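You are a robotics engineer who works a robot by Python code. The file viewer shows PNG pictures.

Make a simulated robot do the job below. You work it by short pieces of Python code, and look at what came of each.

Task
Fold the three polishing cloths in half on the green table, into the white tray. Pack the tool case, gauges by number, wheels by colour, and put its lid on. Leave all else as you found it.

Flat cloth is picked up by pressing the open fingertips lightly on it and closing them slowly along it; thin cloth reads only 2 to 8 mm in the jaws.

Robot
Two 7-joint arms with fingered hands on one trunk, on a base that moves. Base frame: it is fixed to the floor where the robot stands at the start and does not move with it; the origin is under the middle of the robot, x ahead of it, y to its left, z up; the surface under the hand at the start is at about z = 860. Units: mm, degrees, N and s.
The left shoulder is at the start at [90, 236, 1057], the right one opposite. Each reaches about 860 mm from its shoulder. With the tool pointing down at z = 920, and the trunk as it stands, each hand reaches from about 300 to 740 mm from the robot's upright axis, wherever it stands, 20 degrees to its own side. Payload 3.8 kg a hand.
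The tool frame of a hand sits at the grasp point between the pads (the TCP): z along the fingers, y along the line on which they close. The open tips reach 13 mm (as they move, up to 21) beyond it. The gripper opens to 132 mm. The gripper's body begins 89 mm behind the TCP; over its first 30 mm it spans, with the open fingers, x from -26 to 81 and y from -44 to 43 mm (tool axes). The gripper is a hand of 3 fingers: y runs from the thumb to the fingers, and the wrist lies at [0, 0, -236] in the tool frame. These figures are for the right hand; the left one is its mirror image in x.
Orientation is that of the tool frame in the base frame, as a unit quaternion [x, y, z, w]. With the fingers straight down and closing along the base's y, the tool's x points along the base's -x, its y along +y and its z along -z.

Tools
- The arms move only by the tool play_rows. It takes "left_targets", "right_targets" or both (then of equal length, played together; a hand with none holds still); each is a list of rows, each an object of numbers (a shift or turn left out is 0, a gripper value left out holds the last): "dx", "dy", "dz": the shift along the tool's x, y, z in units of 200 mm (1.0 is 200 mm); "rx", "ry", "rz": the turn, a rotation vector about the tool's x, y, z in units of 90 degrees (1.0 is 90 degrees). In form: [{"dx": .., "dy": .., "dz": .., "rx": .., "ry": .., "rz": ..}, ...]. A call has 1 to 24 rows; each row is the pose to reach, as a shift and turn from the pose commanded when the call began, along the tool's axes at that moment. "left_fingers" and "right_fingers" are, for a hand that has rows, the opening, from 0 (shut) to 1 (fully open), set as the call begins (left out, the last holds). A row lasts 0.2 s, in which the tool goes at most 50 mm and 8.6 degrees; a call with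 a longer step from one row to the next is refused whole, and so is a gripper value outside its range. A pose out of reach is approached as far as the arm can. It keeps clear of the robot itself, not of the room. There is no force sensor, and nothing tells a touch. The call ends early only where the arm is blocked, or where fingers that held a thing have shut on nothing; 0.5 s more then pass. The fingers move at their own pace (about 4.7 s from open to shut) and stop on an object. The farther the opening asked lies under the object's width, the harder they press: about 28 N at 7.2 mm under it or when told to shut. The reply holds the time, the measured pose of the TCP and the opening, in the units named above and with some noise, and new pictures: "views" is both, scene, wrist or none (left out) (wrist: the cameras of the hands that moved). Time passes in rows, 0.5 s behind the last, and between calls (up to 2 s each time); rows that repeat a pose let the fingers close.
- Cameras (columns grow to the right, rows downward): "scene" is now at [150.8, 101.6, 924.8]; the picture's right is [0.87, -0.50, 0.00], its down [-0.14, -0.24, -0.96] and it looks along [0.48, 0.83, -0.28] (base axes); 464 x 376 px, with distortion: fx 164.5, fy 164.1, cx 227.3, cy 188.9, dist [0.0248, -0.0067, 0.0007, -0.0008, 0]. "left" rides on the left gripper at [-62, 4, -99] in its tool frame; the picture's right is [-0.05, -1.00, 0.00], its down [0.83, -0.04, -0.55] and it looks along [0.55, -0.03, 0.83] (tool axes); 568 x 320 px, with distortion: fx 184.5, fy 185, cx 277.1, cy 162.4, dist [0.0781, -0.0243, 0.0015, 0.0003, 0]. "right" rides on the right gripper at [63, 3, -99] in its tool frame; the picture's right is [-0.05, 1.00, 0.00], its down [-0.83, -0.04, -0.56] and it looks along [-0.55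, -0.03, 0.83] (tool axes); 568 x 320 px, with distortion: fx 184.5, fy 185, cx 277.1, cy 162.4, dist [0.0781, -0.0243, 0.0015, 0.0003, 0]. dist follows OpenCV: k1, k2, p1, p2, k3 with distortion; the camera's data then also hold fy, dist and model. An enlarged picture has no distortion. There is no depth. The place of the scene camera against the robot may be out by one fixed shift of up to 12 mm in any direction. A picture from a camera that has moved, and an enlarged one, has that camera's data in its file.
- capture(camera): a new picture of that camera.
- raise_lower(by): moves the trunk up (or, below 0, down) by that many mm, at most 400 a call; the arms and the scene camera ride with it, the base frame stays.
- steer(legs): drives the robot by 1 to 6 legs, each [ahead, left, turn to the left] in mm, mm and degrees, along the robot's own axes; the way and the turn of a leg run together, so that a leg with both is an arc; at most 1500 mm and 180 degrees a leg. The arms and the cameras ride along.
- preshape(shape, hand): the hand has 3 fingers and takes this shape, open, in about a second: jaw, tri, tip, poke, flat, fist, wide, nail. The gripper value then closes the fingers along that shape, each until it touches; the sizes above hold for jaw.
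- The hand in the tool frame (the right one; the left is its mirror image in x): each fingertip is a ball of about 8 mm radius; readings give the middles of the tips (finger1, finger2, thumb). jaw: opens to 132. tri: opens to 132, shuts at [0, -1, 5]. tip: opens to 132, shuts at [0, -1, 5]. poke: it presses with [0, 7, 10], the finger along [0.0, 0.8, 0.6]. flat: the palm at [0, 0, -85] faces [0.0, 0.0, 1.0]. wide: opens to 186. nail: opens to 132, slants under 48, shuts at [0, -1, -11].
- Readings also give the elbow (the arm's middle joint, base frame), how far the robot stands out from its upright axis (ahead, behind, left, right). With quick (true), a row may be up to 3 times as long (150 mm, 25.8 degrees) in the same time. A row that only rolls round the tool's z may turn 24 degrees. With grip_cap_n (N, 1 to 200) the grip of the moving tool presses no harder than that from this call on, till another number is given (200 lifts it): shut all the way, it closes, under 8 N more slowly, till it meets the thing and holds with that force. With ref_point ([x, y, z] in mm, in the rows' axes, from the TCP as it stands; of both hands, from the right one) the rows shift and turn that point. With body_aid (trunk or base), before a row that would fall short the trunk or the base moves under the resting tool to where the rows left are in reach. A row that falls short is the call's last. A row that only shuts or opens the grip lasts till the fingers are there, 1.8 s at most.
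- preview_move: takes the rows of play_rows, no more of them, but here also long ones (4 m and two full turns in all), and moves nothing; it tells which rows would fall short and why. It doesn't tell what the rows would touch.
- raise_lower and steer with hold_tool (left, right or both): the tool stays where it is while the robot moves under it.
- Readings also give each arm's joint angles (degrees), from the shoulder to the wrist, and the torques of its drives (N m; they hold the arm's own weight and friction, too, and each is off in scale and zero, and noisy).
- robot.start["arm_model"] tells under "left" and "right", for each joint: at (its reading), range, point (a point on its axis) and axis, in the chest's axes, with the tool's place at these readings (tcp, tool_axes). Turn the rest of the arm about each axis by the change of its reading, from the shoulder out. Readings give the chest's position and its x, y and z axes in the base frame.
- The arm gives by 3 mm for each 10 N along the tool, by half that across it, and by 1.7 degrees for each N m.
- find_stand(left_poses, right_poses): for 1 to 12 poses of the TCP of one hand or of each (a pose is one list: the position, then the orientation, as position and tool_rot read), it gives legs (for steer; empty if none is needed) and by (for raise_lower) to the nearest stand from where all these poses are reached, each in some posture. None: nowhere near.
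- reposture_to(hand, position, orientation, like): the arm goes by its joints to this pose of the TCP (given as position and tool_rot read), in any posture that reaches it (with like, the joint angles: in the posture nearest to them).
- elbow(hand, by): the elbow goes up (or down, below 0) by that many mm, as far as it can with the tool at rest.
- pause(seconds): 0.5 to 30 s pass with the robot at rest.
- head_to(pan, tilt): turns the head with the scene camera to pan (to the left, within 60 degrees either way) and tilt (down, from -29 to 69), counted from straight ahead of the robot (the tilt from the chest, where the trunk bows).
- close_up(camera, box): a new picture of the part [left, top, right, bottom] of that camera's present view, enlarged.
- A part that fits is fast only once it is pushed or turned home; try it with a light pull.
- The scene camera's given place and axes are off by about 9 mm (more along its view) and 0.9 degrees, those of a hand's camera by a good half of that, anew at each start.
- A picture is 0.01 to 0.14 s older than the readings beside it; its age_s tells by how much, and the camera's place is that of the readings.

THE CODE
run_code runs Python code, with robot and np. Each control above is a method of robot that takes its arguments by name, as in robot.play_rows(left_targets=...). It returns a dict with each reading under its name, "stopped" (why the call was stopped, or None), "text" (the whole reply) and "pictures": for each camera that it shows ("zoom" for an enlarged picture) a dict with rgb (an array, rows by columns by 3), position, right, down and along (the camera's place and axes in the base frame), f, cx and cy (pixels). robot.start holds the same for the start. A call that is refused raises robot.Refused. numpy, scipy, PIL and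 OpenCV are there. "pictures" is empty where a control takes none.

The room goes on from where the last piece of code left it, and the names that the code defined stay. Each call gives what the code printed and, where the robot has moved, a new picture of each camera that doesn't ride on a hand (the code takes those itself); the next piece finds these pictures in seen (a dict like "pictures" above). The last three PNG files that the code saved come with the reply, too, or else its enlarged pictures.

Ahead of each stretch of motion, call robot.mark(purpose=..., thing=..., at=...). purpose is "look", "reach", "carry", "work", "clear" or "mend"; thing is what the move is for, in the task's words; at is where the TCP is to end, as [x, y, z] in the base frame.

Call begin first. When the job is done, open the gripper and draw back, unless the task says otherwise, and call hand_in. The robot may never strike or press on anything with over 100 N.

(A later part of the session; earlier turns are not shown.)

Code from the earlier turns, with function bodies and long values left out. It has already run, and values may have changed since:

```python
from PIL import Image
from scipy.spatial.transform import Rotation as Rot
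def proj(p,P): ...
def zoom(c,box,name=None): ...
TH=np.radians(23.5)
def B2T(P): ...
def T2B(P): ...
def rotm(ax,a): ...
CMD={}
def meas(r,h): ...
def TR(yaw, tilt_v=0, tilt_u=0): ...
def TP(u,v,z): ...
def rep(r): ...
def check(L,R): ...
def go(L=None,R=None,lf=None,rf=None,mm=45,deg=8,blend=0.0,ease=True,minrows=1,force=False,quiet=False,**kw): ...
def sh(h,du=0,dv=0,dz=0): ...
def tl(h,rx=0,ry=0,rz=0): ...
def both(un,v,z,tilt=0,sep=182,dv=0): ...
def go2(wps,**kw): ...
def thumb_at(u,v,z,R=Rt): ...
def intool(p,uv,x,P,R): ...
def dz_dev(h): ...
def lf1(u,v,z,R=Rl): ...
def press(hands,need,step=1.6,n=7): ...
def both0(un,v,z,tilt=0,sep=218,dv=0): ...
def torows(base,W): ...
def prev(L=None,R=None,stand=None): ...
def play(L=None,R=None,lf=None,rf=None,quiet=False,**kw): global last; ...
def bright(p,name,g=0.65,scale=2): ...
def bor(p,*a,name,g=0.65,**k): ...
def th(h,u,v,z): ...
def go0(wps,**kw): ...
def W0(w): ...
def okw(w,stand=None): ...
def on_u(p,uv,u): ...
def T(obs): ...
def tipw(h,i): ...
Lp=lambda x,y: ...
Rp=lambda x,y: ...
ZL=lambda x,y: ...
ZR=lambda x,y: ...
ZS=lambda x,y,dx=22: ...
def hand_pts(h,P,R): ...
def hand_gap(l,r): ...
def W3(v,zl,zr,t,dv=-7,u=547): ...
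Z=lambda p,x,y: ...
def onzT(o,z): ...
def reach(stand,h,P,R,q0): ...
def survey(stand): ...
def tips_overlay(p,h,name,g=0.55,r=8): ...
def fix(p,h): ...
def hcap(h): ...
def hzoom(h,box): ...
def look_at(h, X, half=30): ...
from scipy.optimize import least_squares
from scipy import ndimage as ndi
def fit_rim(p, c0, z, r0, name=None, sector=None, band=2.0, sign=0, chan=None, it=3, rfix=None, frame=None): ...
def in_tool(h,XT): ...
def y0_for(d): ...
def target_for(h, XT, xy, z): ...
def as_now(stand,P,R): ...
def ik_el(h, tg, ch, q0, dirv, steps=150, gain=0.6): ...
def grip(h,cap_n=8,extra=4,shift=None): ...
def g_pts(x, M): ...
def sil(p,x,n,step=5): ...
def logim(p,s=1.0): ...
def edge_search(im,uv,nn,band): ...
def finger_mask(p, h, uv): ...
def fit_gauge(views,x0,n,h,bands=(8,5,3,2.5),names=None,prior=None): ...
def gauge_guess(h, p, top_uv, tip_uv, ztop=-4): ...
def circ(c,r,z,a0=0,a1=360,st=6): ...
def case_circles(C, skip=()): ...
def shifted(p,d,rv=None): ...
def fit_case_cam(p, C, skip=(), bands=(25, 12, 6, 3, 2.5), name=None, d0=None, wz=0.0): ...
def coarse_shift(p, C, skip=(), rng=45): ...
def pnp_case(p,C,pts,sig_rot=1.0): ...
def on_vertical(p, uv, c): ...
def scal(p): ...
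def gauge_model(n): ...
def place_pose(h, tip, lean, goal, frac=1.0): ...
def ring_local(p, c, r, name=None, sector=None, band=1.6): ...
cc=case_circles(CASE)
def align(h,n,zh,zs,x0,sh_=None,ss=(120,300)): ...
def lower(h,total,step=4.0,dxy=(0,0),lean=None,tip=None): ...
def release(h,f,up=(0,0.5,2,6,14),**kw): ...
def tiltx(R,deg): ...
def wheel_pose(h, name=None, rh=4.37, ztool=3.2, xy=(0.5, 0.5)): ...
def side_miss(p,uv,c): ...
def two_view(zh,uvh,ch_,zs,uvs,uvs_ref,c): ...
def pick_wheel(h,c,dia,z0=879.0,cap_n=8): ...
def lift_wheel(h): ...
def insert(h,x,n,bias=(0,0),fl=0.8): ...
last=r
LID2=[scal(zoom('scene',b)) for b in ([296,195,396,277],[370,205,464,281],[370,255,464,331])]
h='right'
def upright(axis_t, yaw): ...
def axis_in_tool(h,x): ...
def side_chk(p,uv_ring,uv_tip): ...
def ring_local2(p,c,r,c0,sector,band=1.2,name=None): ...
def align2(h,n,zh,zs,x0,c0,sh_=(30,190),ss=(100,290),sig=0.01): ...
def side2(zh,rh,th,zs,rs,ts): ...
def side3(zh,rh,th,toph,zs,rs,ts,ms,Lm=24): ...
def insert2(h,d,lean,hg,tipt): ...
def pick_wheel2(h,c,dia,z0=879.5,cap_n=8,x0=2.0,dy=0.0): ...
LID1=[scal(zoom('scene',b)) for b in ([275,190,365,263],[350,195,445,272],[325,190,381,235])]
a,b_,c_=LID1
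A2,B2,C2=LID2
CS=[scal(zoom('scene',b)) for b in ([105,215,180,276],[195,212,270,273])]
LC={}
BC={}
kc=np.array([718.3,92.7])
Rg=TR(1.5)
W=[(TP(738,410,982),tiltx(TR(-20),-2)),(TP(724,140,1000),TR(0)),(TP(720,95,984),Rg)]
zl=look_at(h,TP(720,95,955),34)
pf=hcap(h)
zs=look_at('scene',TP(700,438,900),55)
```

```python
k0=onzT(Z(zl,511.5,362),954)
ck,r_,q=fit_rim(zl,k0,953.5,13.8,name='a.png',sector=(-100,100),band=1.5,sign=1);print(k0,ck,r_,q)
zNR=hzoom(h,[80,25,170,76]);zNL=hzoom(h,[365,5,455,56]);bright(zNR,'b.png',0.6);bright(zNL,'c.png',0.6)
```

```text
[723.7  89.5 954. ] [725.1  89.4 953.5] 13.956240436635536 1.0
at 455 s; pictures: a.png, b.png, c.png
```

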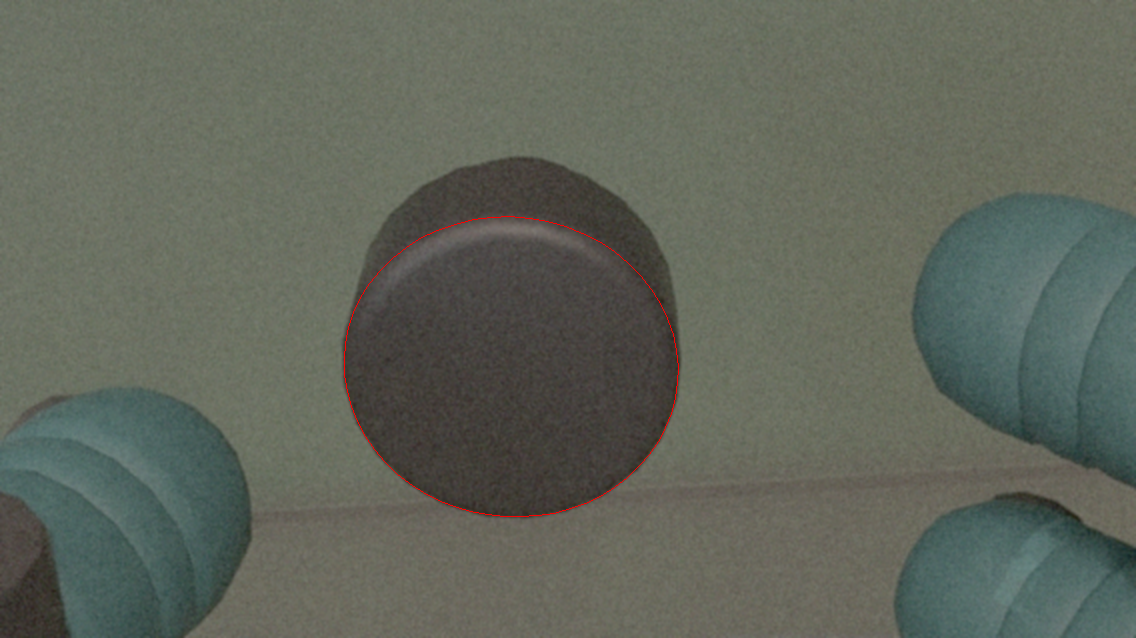

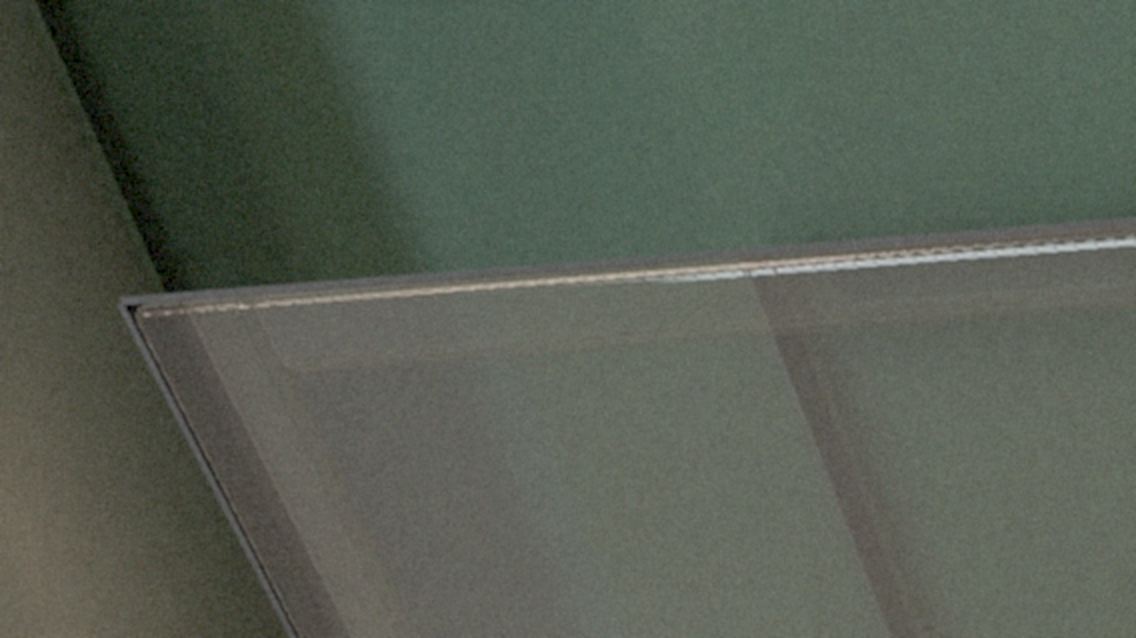

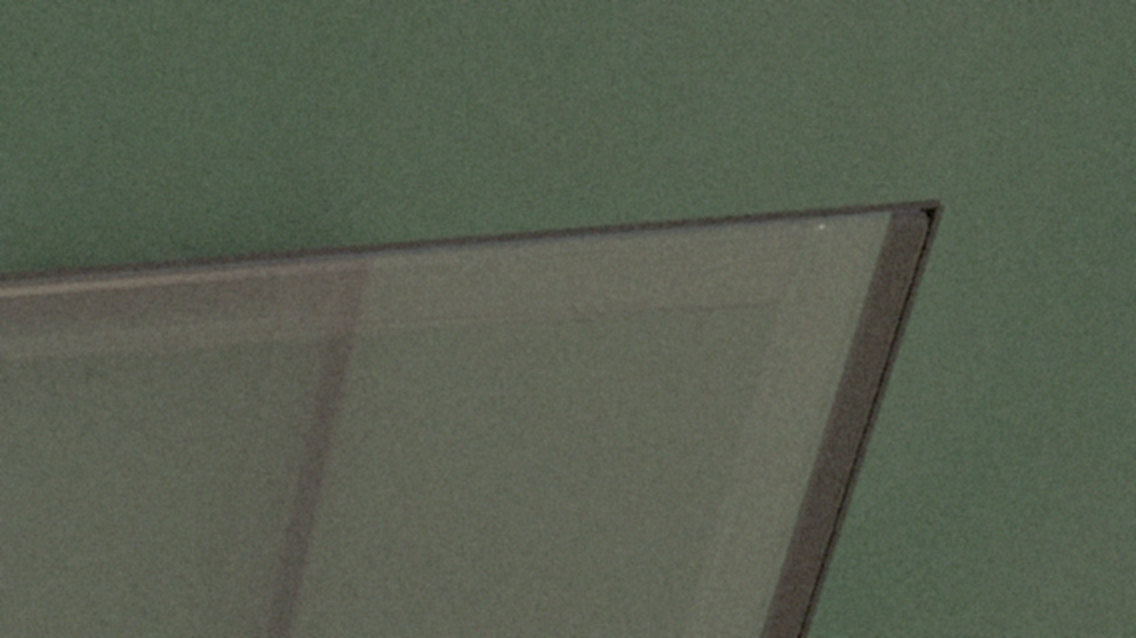

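```python
for zt_ in (926,928):
    NR=onzT(Z(zNR,119,297),zt_);NL=onzT(Z(zNL,942,201),zt_);print(zt_,NR,NL,np.linalg.norm(NR-NL),np.degrees(np.arctan2(NR[0]-NL[0],NL[1]-NR[1])),(NR+NL)/2)
print('inner top',onzT(Z(zNR,293,370),924),onzT(Z(zNL,782,303),924))
print('inner top z927',onzT(Z(zNR,293,370),927),onzT(Z(zNL,782,303),927))
print('bottom band',onzT(Z(zNR,790,330),864),onzT(Z(zNR,830,330),864),onzT(Z(zNL,325,345),864),onzT(Z(zNL,352,345),864))
def enh(p,name,lo=2,hi=98,sig=1.2):
    a=np.asarray(p['rgb']).astype(float);a=np.stack([ndi.gaussian_filter(a[...,k],sig) for k in range(3)],-1);l,h_=np.percentile(a,[lo,hi]);im=Image.fromarray(np.clip((a-l)/(h_-l)*255,0,255).astype(np.uint8));im.resize((im.width*2,im.height*2),Image.LANCZOS).save(name)
enh(zNL,'a.png',20,99.9);enh(zNR,'b.png',25,98)
z3=scal(zoom('scene',[303,228,345,266]));enh(z3,'c.png',5,99.5,0.8)
```

```text
926 [664.3 -33.9 926. ] [655.3 207.8 926. ] 241.8675050518362 2.132494354148861 [659.8  87.  926. ]
928 [664.2 -32.2 928. ] [655.4 206.4 928. ] 238.7622248179138 2.1122147071475728 [659.8  87.1 928. ]
inner top [668.3 -27.4 924. ] [659.7 202.2 924. ]
inner top z927 [668.1 -25.  927. ] [659.7 200.3 927. ]
bottom band [670.4 -33.  864. ] [670.4 -29.8 864. ] [661.9 206.6 864. ] [661.9 208.7 864. ]
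at 455 s; pictures: a.png, b.png, c.png
```

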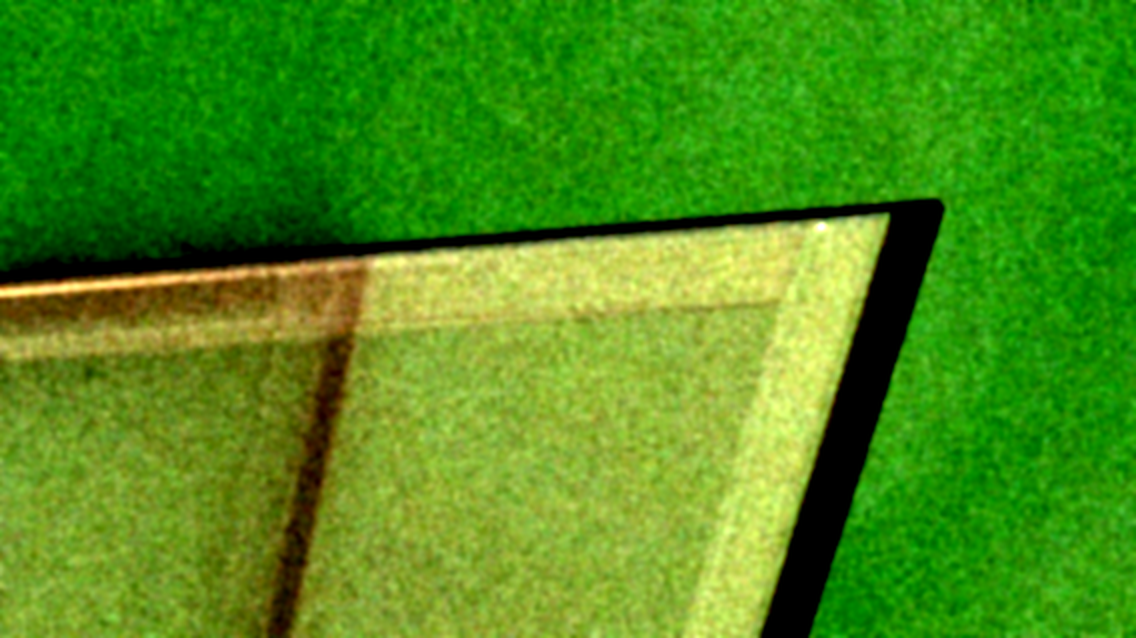

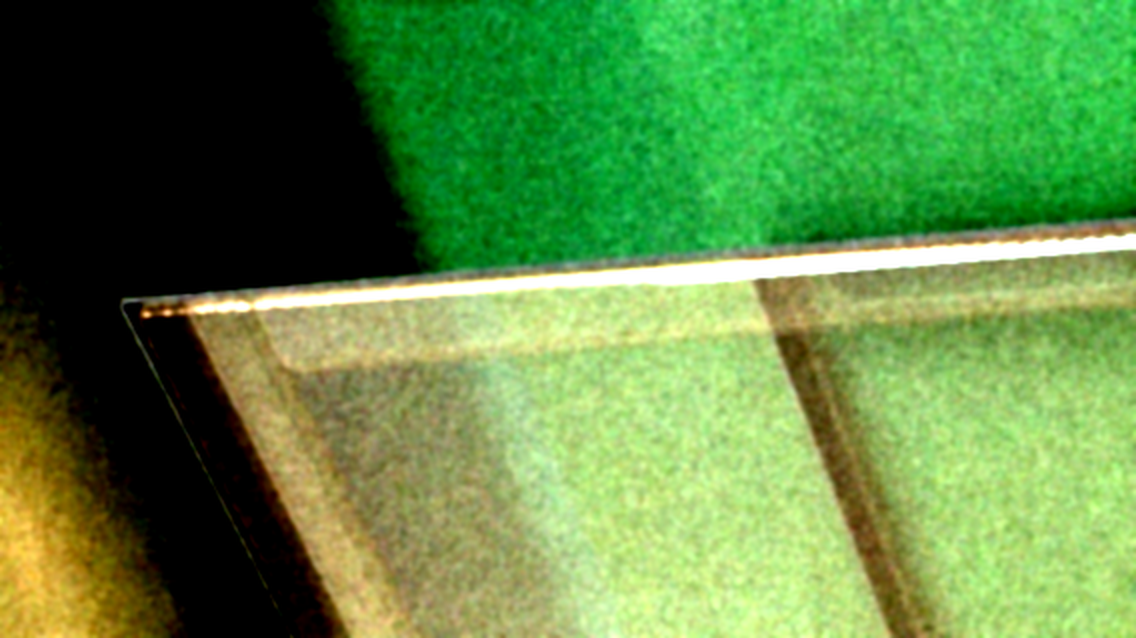

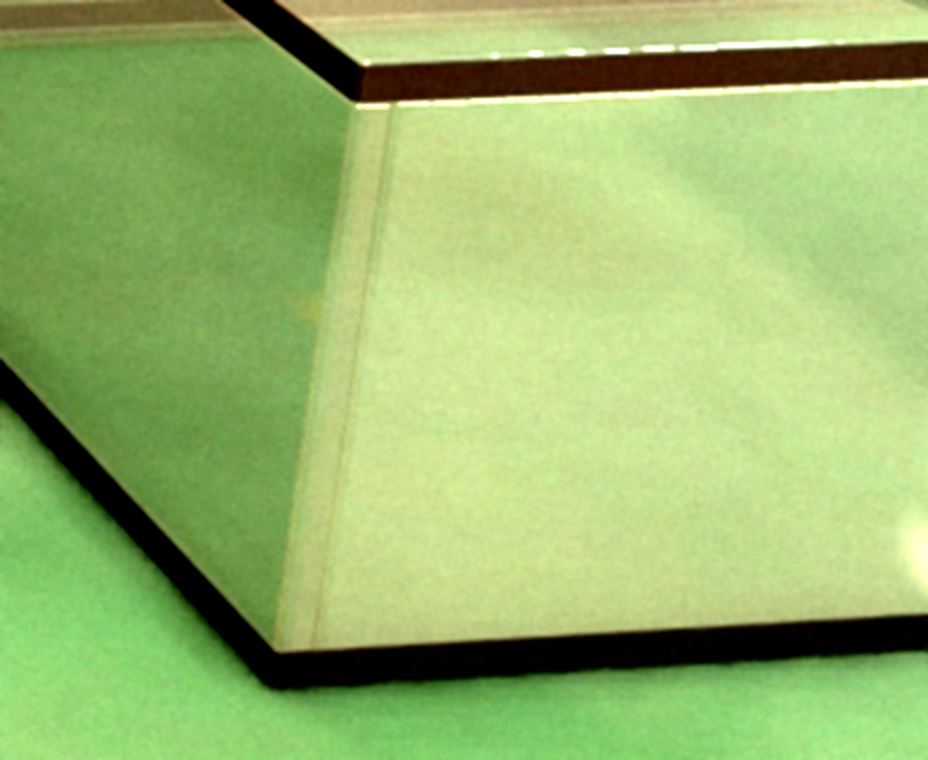

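```python
ck,r_,q=fit_rim(zl,(723.8,89.4),956,13.7,sector=(-100,100),band=1.5,sign=1);print(ck,r_,q)
t=target_for(h,ck,(0.9,y0_for(27.7)-0.2),954.5)
go(R=[(t[0]+[0,0,13],t[1]),t],mm=14,blend=0.3,quiet=True)
grip(h,25,extra=7)
zh=look_at(h,TP(ck[0],ck[1],950),40);bright(zh,'a.png',0.6)
zs=look_at('scene',TP(718,92,950),26);bright(zs,'b.png',0.6)
rep(last)
```

```text
[723.8  89.5 956. ] 13.695191860776347 1.0
459.2 right w 19.2 [[12.0, 16.8, 5.2], [-12.0, 16.0, 4.9], [-0.3, -16.9, 2.8]] None
t 459.2 stopped None stand [165.1 366.8   9.9] chest [  -1.3  398.2 1174.8] head [-12.1, 13.9]
  left [ 699.   663.2 1150.1] cmd [ 699.1  661.8 1150.4] yaw 109.8 zax [ 0.  0. -1.] w 30.0 elbow [ 401.  694. 1392.] q [ 137   42 -135   55  -32   84   29]
  right [724.9  87.9 954.4] cmd [724.6  87.1 954.5] yaw 1.3 zax [ 0.  0. -1.] w 19.2 elbow [ 478.  -79. 1219.] q [ 84  77 -74  88  97 -84 -52]
at 459 s; pictures: scene, a.png, b.png
```

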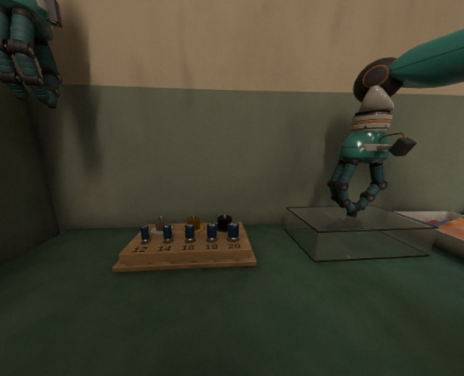

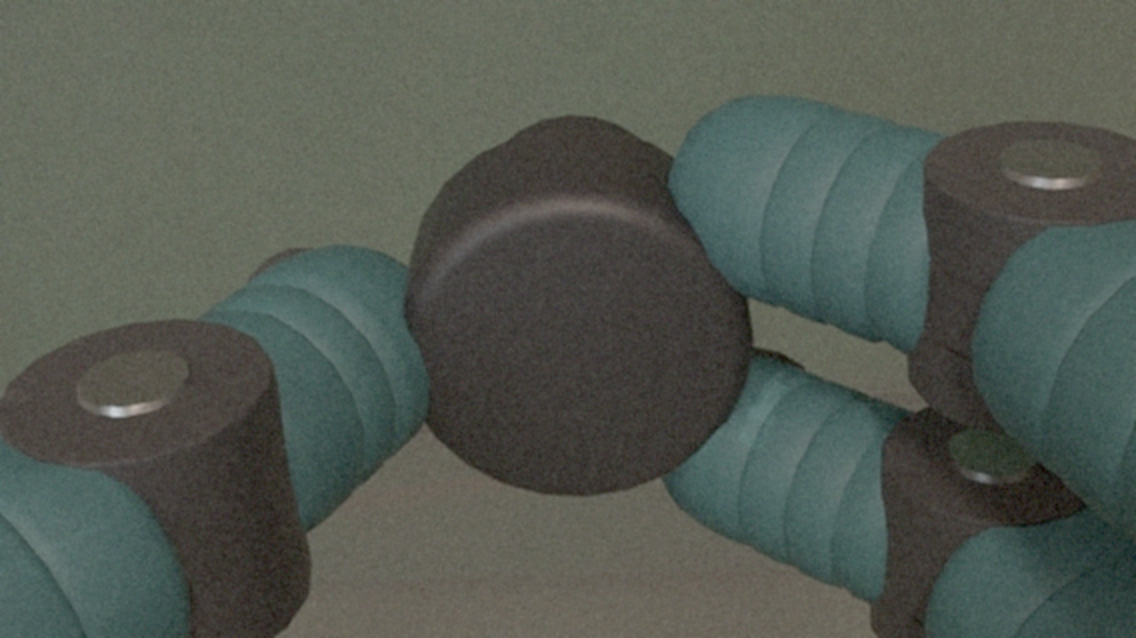

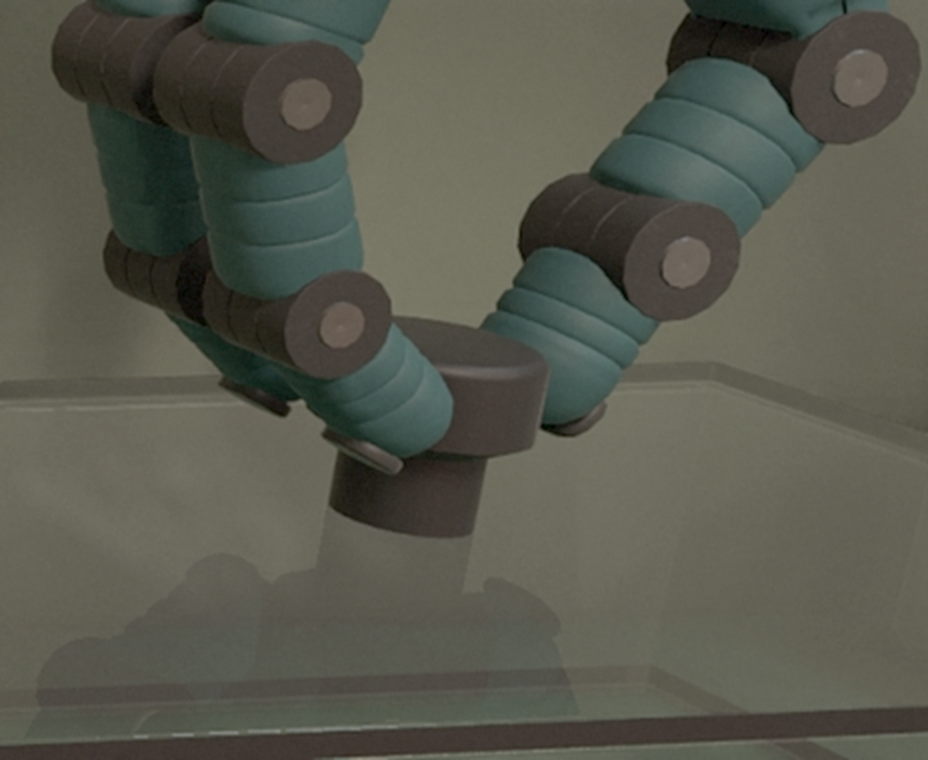

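```python
robot.mark(purpose='carry',thing='lid of the tool case',at=[float(v) for v in TP(712.5,438,966)])
P0,R0_=CMD[h];PICK=(P0.copy(),R0_.copy())
go(R=[(P0+[0,0,88],R0_)],mm=20)
zA=zoom('scene',[275,150,370,228]);zB=zoom('scene',[360,150,464,235]);bright(zA,'a.png',0.6);bright(zB,'b.png',0.6)
bright(hcap(h),'c.png',0.7)
```

```text
t 460.8 stopped None stand [165.1 366.8   9.9] chest [  -1.1  398.2 1174.8] head [-12.1, 13.9]
  left [ 699.1  663.1 1149.9] cmd [ 699.1  661.8 1150.4] yaw 109.8 zax [ 0.  0. -1.] w 30.0 elbow [ 401.  694. 1392.] q [ 137   42 -135   55  -32   84   29]
  right [ 724.7   87.9 1043.1] cmd [ 724.6   87.1 1042.5] yaw 1.5 zax [-0.  0. -1.] w 19.2 elbow [ 475.  -76. 1249.] q [ 91  78 -70  86 100 -95 -53]
at 461 s; pictures: scene, a.png, b.png, c.png
```

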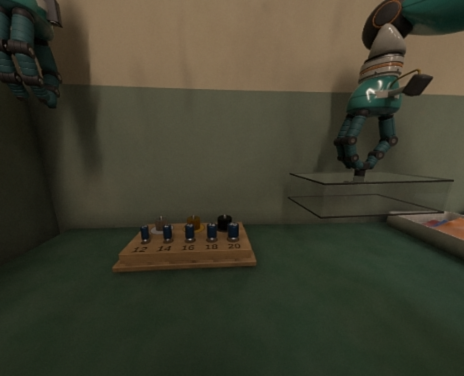

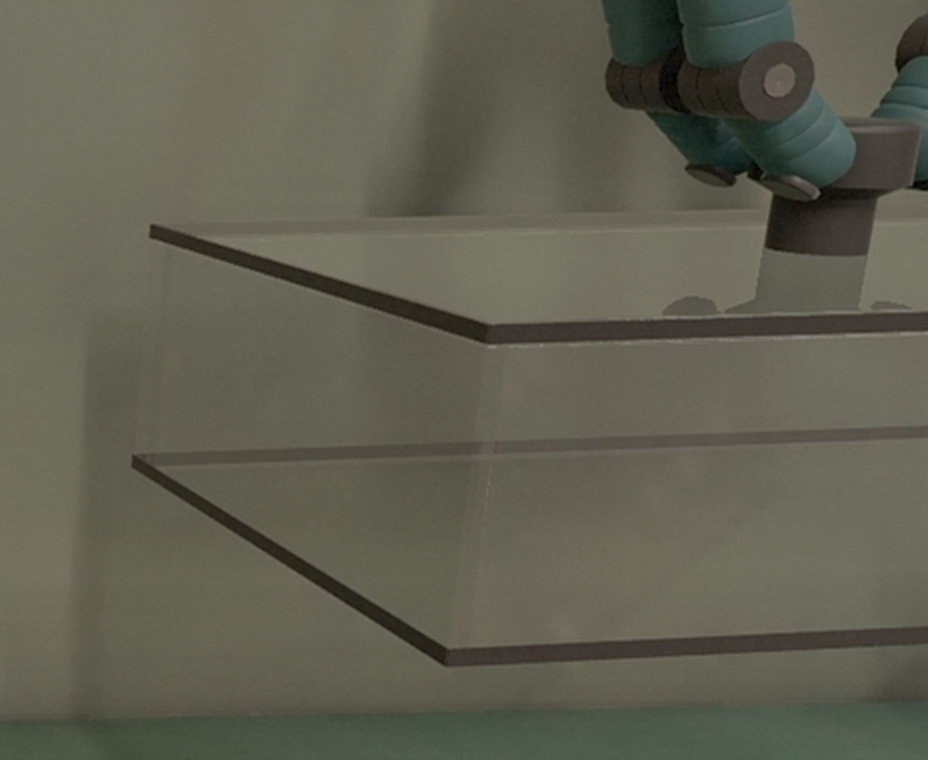

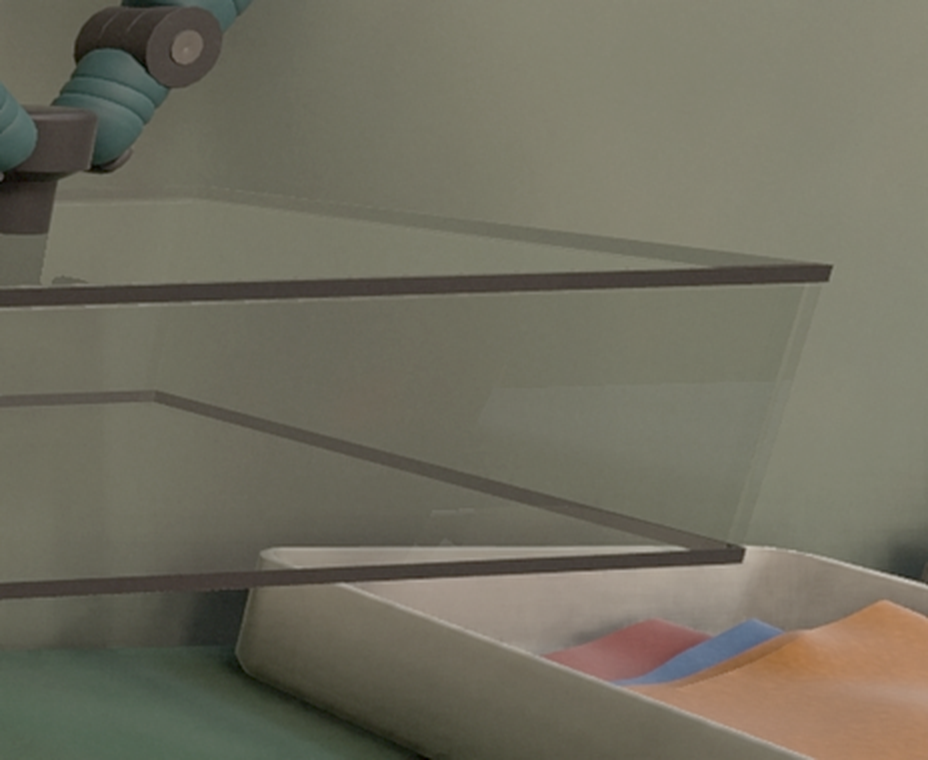

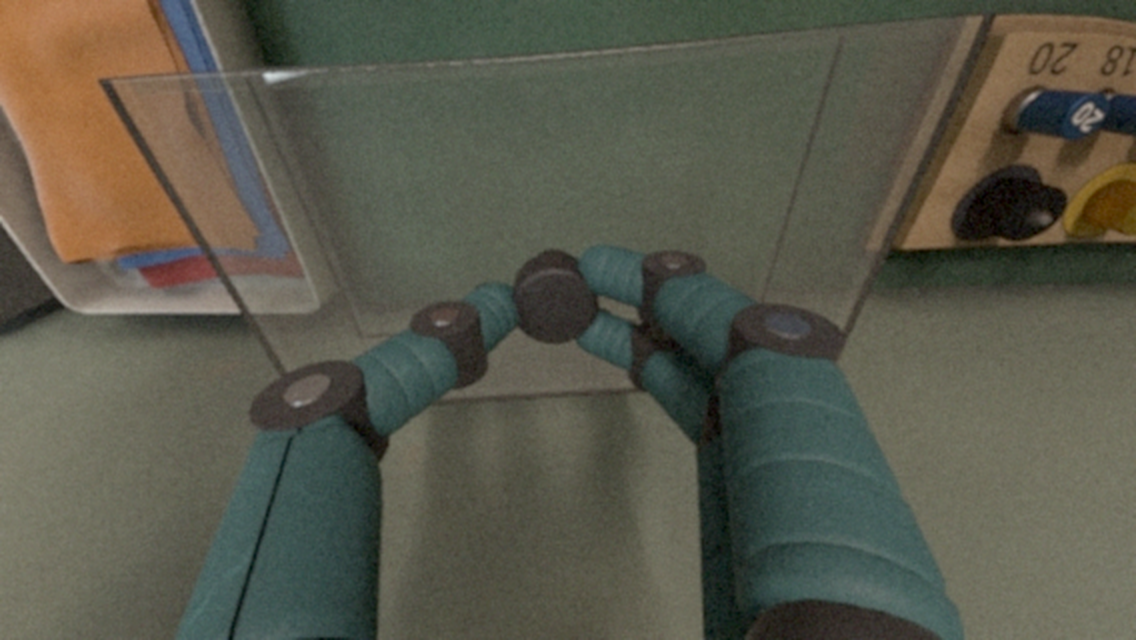

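```python
LW,LL,LH=127.3,235.0,62.7
def lid_pt(x,k):
    # x = centre of the bottom (table frame), rotation vector; k like 'NLt'
    m=np.array([(-1 if k[0]=='N' else 1)*LW/2,(1 if k[1]=='L' else -1)*LL/2,LH if k[2]=='t' else 0.])
    return x[:3]+Rot.from_rotvec(x[3:6]).as_matrix()@m
def fit_lid(obs,x0):
    f=lambda x:np.concatenate([(proj(o[0],T2B(lid_pt(x,k)))[0]-o[1]) for k,o in obs])
    r=least_squares(f,x0,x_scale=[1,1,1,.01,.01,.01]);print('lid',r.x[:3].round(1),'rot',np.degrees(r.x[3:]).round(2),'res',np.abs(f(r.x)).max().round(1));return r.x
x_t=fit_lid([('NLb',Z(a,404,753)),('FLb',Z(a,98,420)),('NRb',Z(b_,774,603)),('NLt',Z(a,448,430)),('FLt',Z(a,120,180)),('NRt',Z(b_,862,314)),('FRt',Z(b_,234,101))],np.r_[718,93,867,0,0,0.03])
qa,qb=scal(zA),scal(zB)
x_h=fit_lid([('NLb',Z(qa,446,666)),('FLb',Z(qa,132,467)),('NRb',Z(qb,743,562)),('NLt',Z(qa,488,324)),('FLt',Z(qa,150,224)),('NRt',Z(qb,833,264))],np.r_[718,93,955,0,0,0.03])
P,R=meas(last,h);zk=look_at(h,P+R@np.array([0,0,0]),40)
kk,r_,q=fit_rim(zk,B2T(P)+[-1,1,0],P[2]+1.5,13.7,'a.png',sector=(-50,50),band=2.5,sign=1,rfix=13.7);print(kk,in_tool(h,kk),q)
```

```text
lid [719.6  92.  866.8] rot [-0.2 -0.   1.6] res 0.5
lid [719.8  90.5 954.6] rot [-1.1 -0.2  1.3] res 0.7
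[ 722.9   89.6 1044.6] [ 1.7  1.8 -1.5] 0.96
at 461 s; pictures: a.png
```

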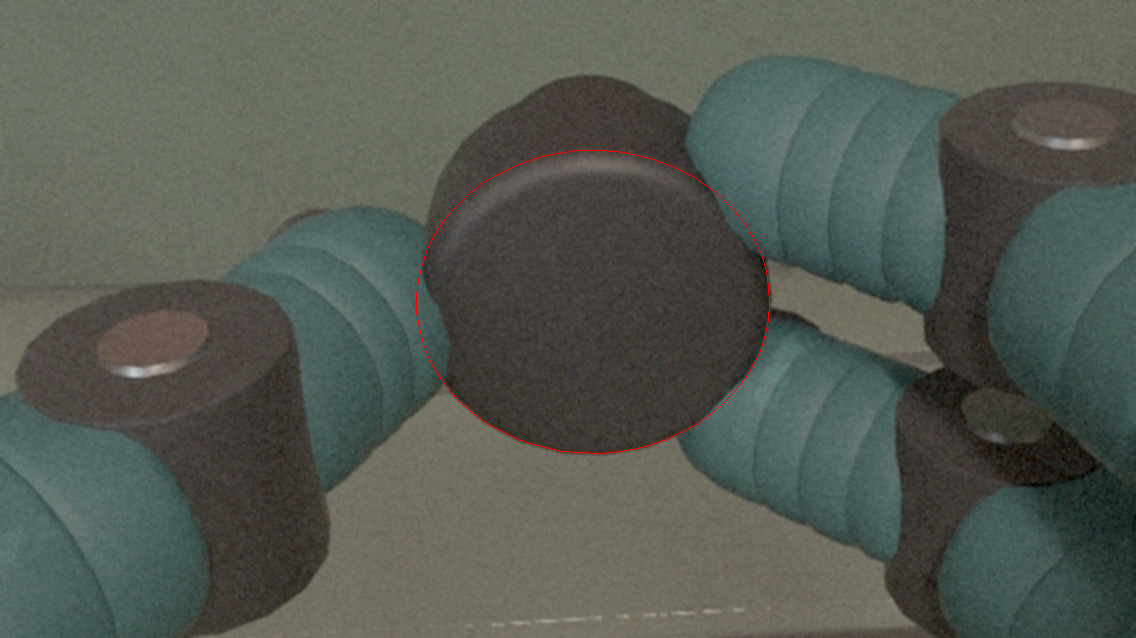

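```python
Rz=rotm([0,0,1],TH)
def turnT(R,rv_deg): return Rz@Rot.from_rotvec(np.radians(rv_deg)).as_matrix()@Rz.T@R
Rg=turnT(CMD[h][1],[0.9,0.2,-1.05]);kt=np.array([1.3,1.8,-1.5])
Pg=TP(712.1,439.3,993)-Rg@kt;print(B2T(Pg))
W=[(Pg+[0,0,50],Rg),(Pg+[0,0,28],Rg),(Pg,Rg)]
go(R=W,mm=30,blend=0.25)
sL=zoom('scene',[100,205,175,276]);sR=zoom('scene',[200,205,275,276]);bright(sL,'a.png',0.6);bright(sR,'b.png',0.6)
pf=hcap(h);bright(pf,'c.png',0.7)
```

```text
[713.4 437.5 991.5]
t 464.2 stopped None stand [165.  366.8   9.9] chest [  -2.1  397.9 1175.7] head [-12.1, 13.9]
  left [ 698.8  663.5 1150.3] cmd [ 699.1  661.8 1150.4] yaw 109.8 zax [ 0.  0. -1.] w 30.0 elbow [ 401.  693. 1392.] q [ 137   41 -135   55  -32   84   29]
  right [712.8 438.9 991. ] cmd [713.4 437.5 991.5] yaw 0.7 zax [-0.  0. -1.] w 18.9 elbow [ 561.  178. 1220.] q [102  30 -75  64  96 -90 -26]
at 464 s; pictures: scene, a.png, b.png, c.png
```

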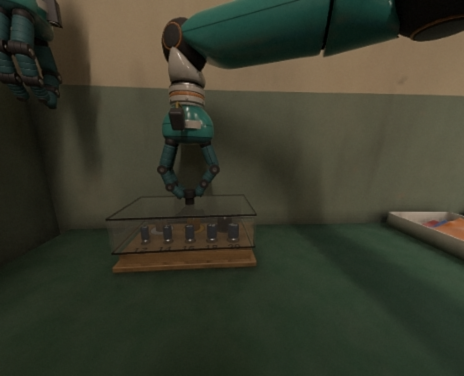

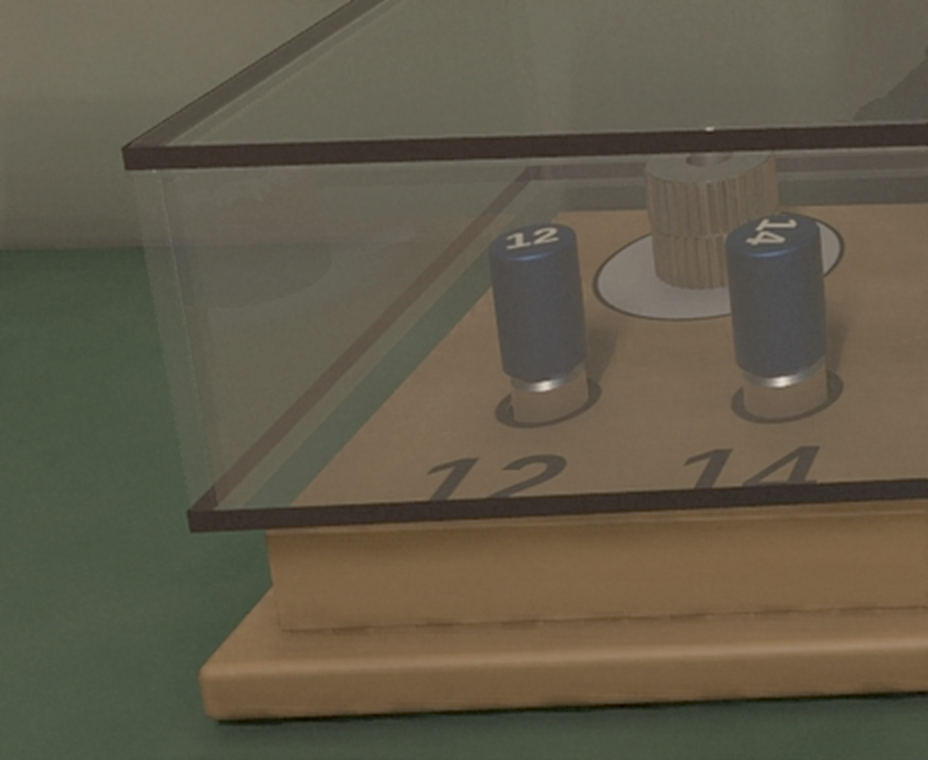

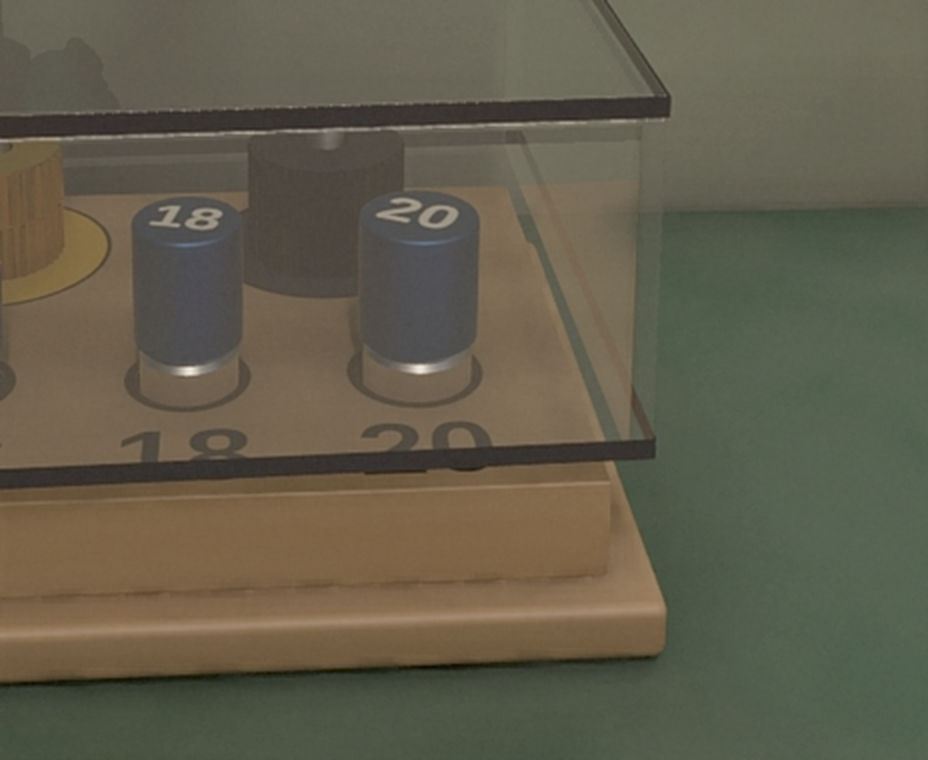

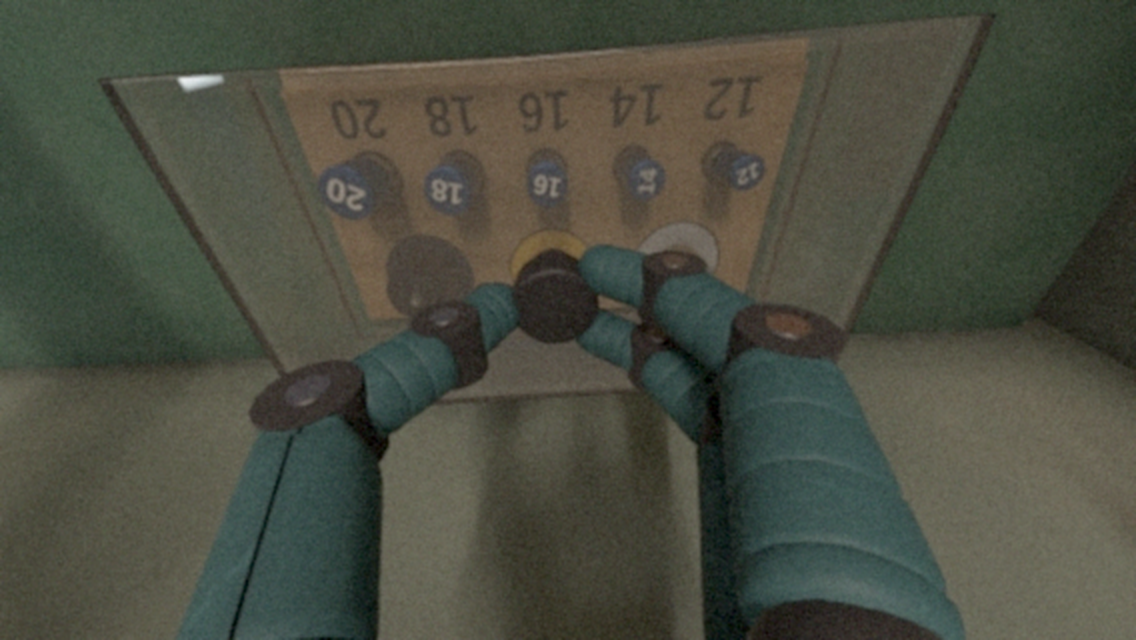

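```python
hR=hzoom(h,[110,22,190,67]);hL=hzoom(h,[360,4,440,49]);enh(hR,'a.png',1,99,1.0);enh(hL,'b.png',1,99,1.0)
sT=zoom('scene',[100,170,270,280]);bright(sT,'c.png',0.6)
```

```text
at 464 s; pictures: a.png, b.png, c.png
```

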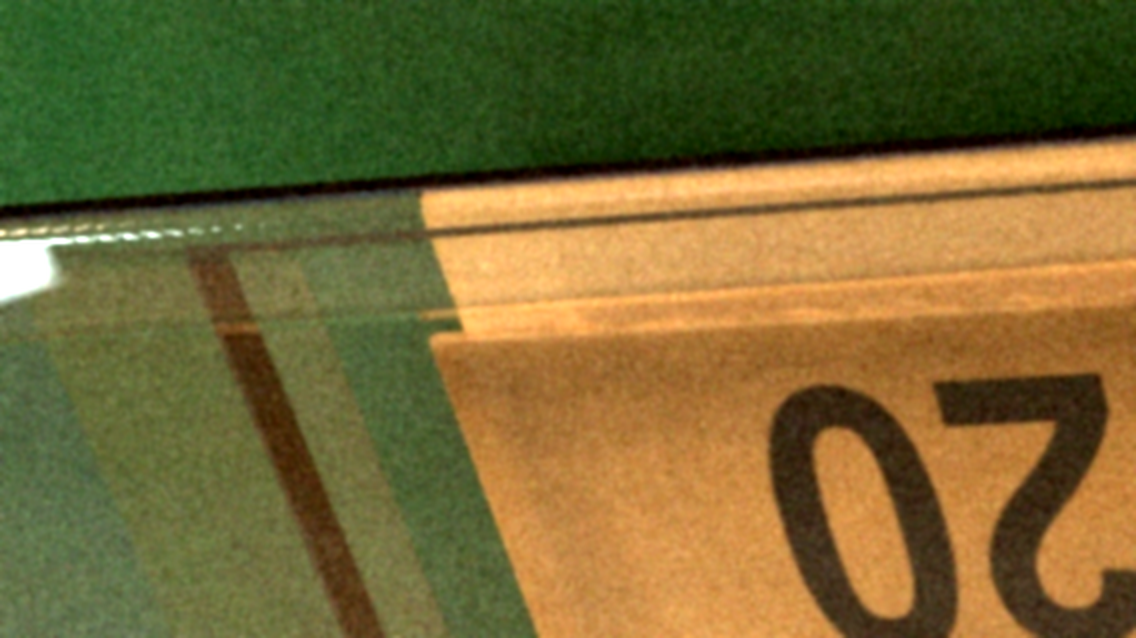

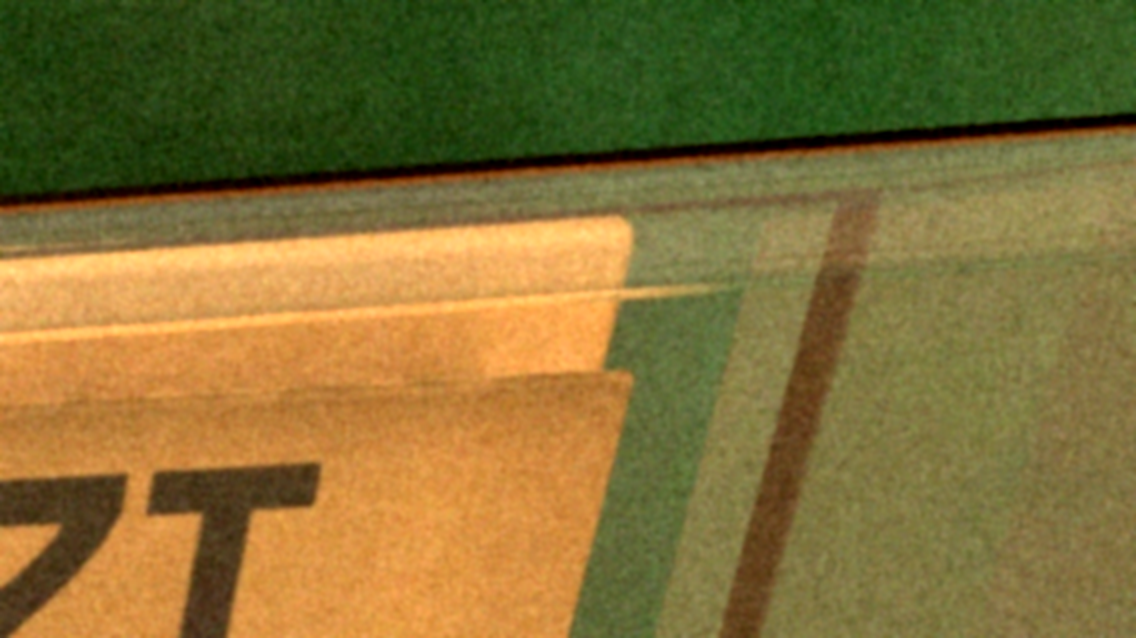

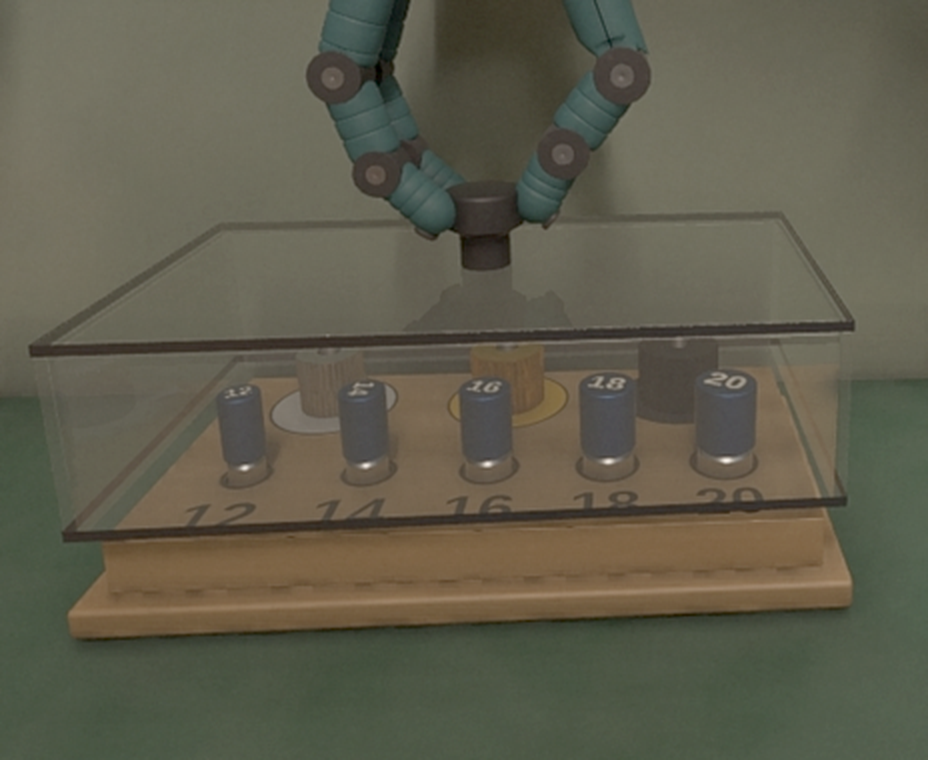

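```python
ql_,qr_,qt_=scal(sL),scal(sR),scal(sT)
print('block scene NR',onzT(Z(qr_,611,479),897),'FL',onzT(Z(ql_,557,212),897),'foot NL',onzT(Z(ql_,281,630),879.7),'foot NR',onzT(Z(qr_,607,573),879.7))
so=[('NLb',Z(ql_,191,532)),('NRb',Z(qr_,656,458)),('NLt',Z(ql_,122,147)),('NRt',Z(qr_,670,94)),('FLt',Z(qt_,219,224)),('FRt',Z(qt_,782,212))]
x_s=fit_lid(so,np.r_[709,437,904,0,0,0.0])
bR=onzT(Z(hR,429,336),897);bL=onzT(Z(hL,634,372),897);print('block hand',bR,bL,np.linalg.norm(bR-bL),np.degrees(np.arctan2(bR[0]-bL[0],bL[1]-bR[1])))
for zb in (903,905):
    lR=onzT(Z(hR,232,246),zb);lL=onzT(Z(hL,838,190),zb);print('lid hand',lR,lL,np.linalg.norm(lR-lL),np.degrees(np.arctan2(lR[0]-lL[0],lL[1]-lR[1])),'gaps u',(bR-lR)[0].round(1),(bL-lL)[0].round(1),'v',(bR-lR)[1].round(1),(lL-bL)[1].round(1))
    print('  inner',onzT(Z(hR,325,315),zb),onzT(Z(hL,742,285),zb))
```

```text
block scene NR [652.7 325.7 897. ] FL [765.8 550.  897. ] foot NL [650.6 548.  879.7] foot NR [652.3 325.8 879.7]
lid [709.8 438.4 902.7] rot [-0.4 -0.1  1.1] res 1.1
block hand [655.7 327.1 897. ] [653.7 550.6 897. ] 223.5089483667265 0.5127002258485547
lid hand [650.7 321.2 903. ] [645.5 556.  903. ] 234.857573861266 1.2686940294858349 gaps u 5.0 8.2 v 5.9 5.4
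  inner [654.3 325.  903. ] [649.7 552.1 903. ]
lid hand [650.7 322.4 905. ] [645.5 554.8 905. ] 232.45816827980036 1.281791512382816 gaps u 5.0 8.2 v 4.7 4.2
  inner [654.3 326.2 905. ] [649.7 550.9 905. ]
at 464 s; pictures: none, as the robot has not moved
```

```python
P0,R0_=CMD[h];piv=TP(712,438.5,903)
dR=Rz@Rot.from_rotvec(np.radians([0.3,0.0,-0.75])).as_matrix()@Rz.T
P1=piv+dR@(P0-piv)+TP(-0.2,0.1,0);R1=dR@R0_;b=dz_dev(h)
play(R=[(P1-[0,0,k],R1) for k in (1.5,4,7,10,13)],quiet=True);print('z %.1f give %.1f (before %.1f)'%(CMD[h][0][2],dz_dev(h),b),(B2T(meas(last,h)[0])-B2T(CMD[h][0])).round(1),last['right_width'],last['right_joint torques'])
sT=zoom('scene',[100,170,270,280]);bright(sT,'c.png',0.6)
hR=hzoom(h,[110,22,190,67]);hL=hzoom(h,[360,4,440,49]);enh(hR,'a.png',1,99,1.0);enh(hL,'b.png',1,99,1.0)
```

```text
z 978.5 give 0.1 (before -0.5) [0.1 1.2 0.1] 18.9 [17.91, 5.39, 7.75, -1.28, -0.04, 0.06, -0.12]
at 466 s; pictures: scene, c.png, a.png, b.png
```

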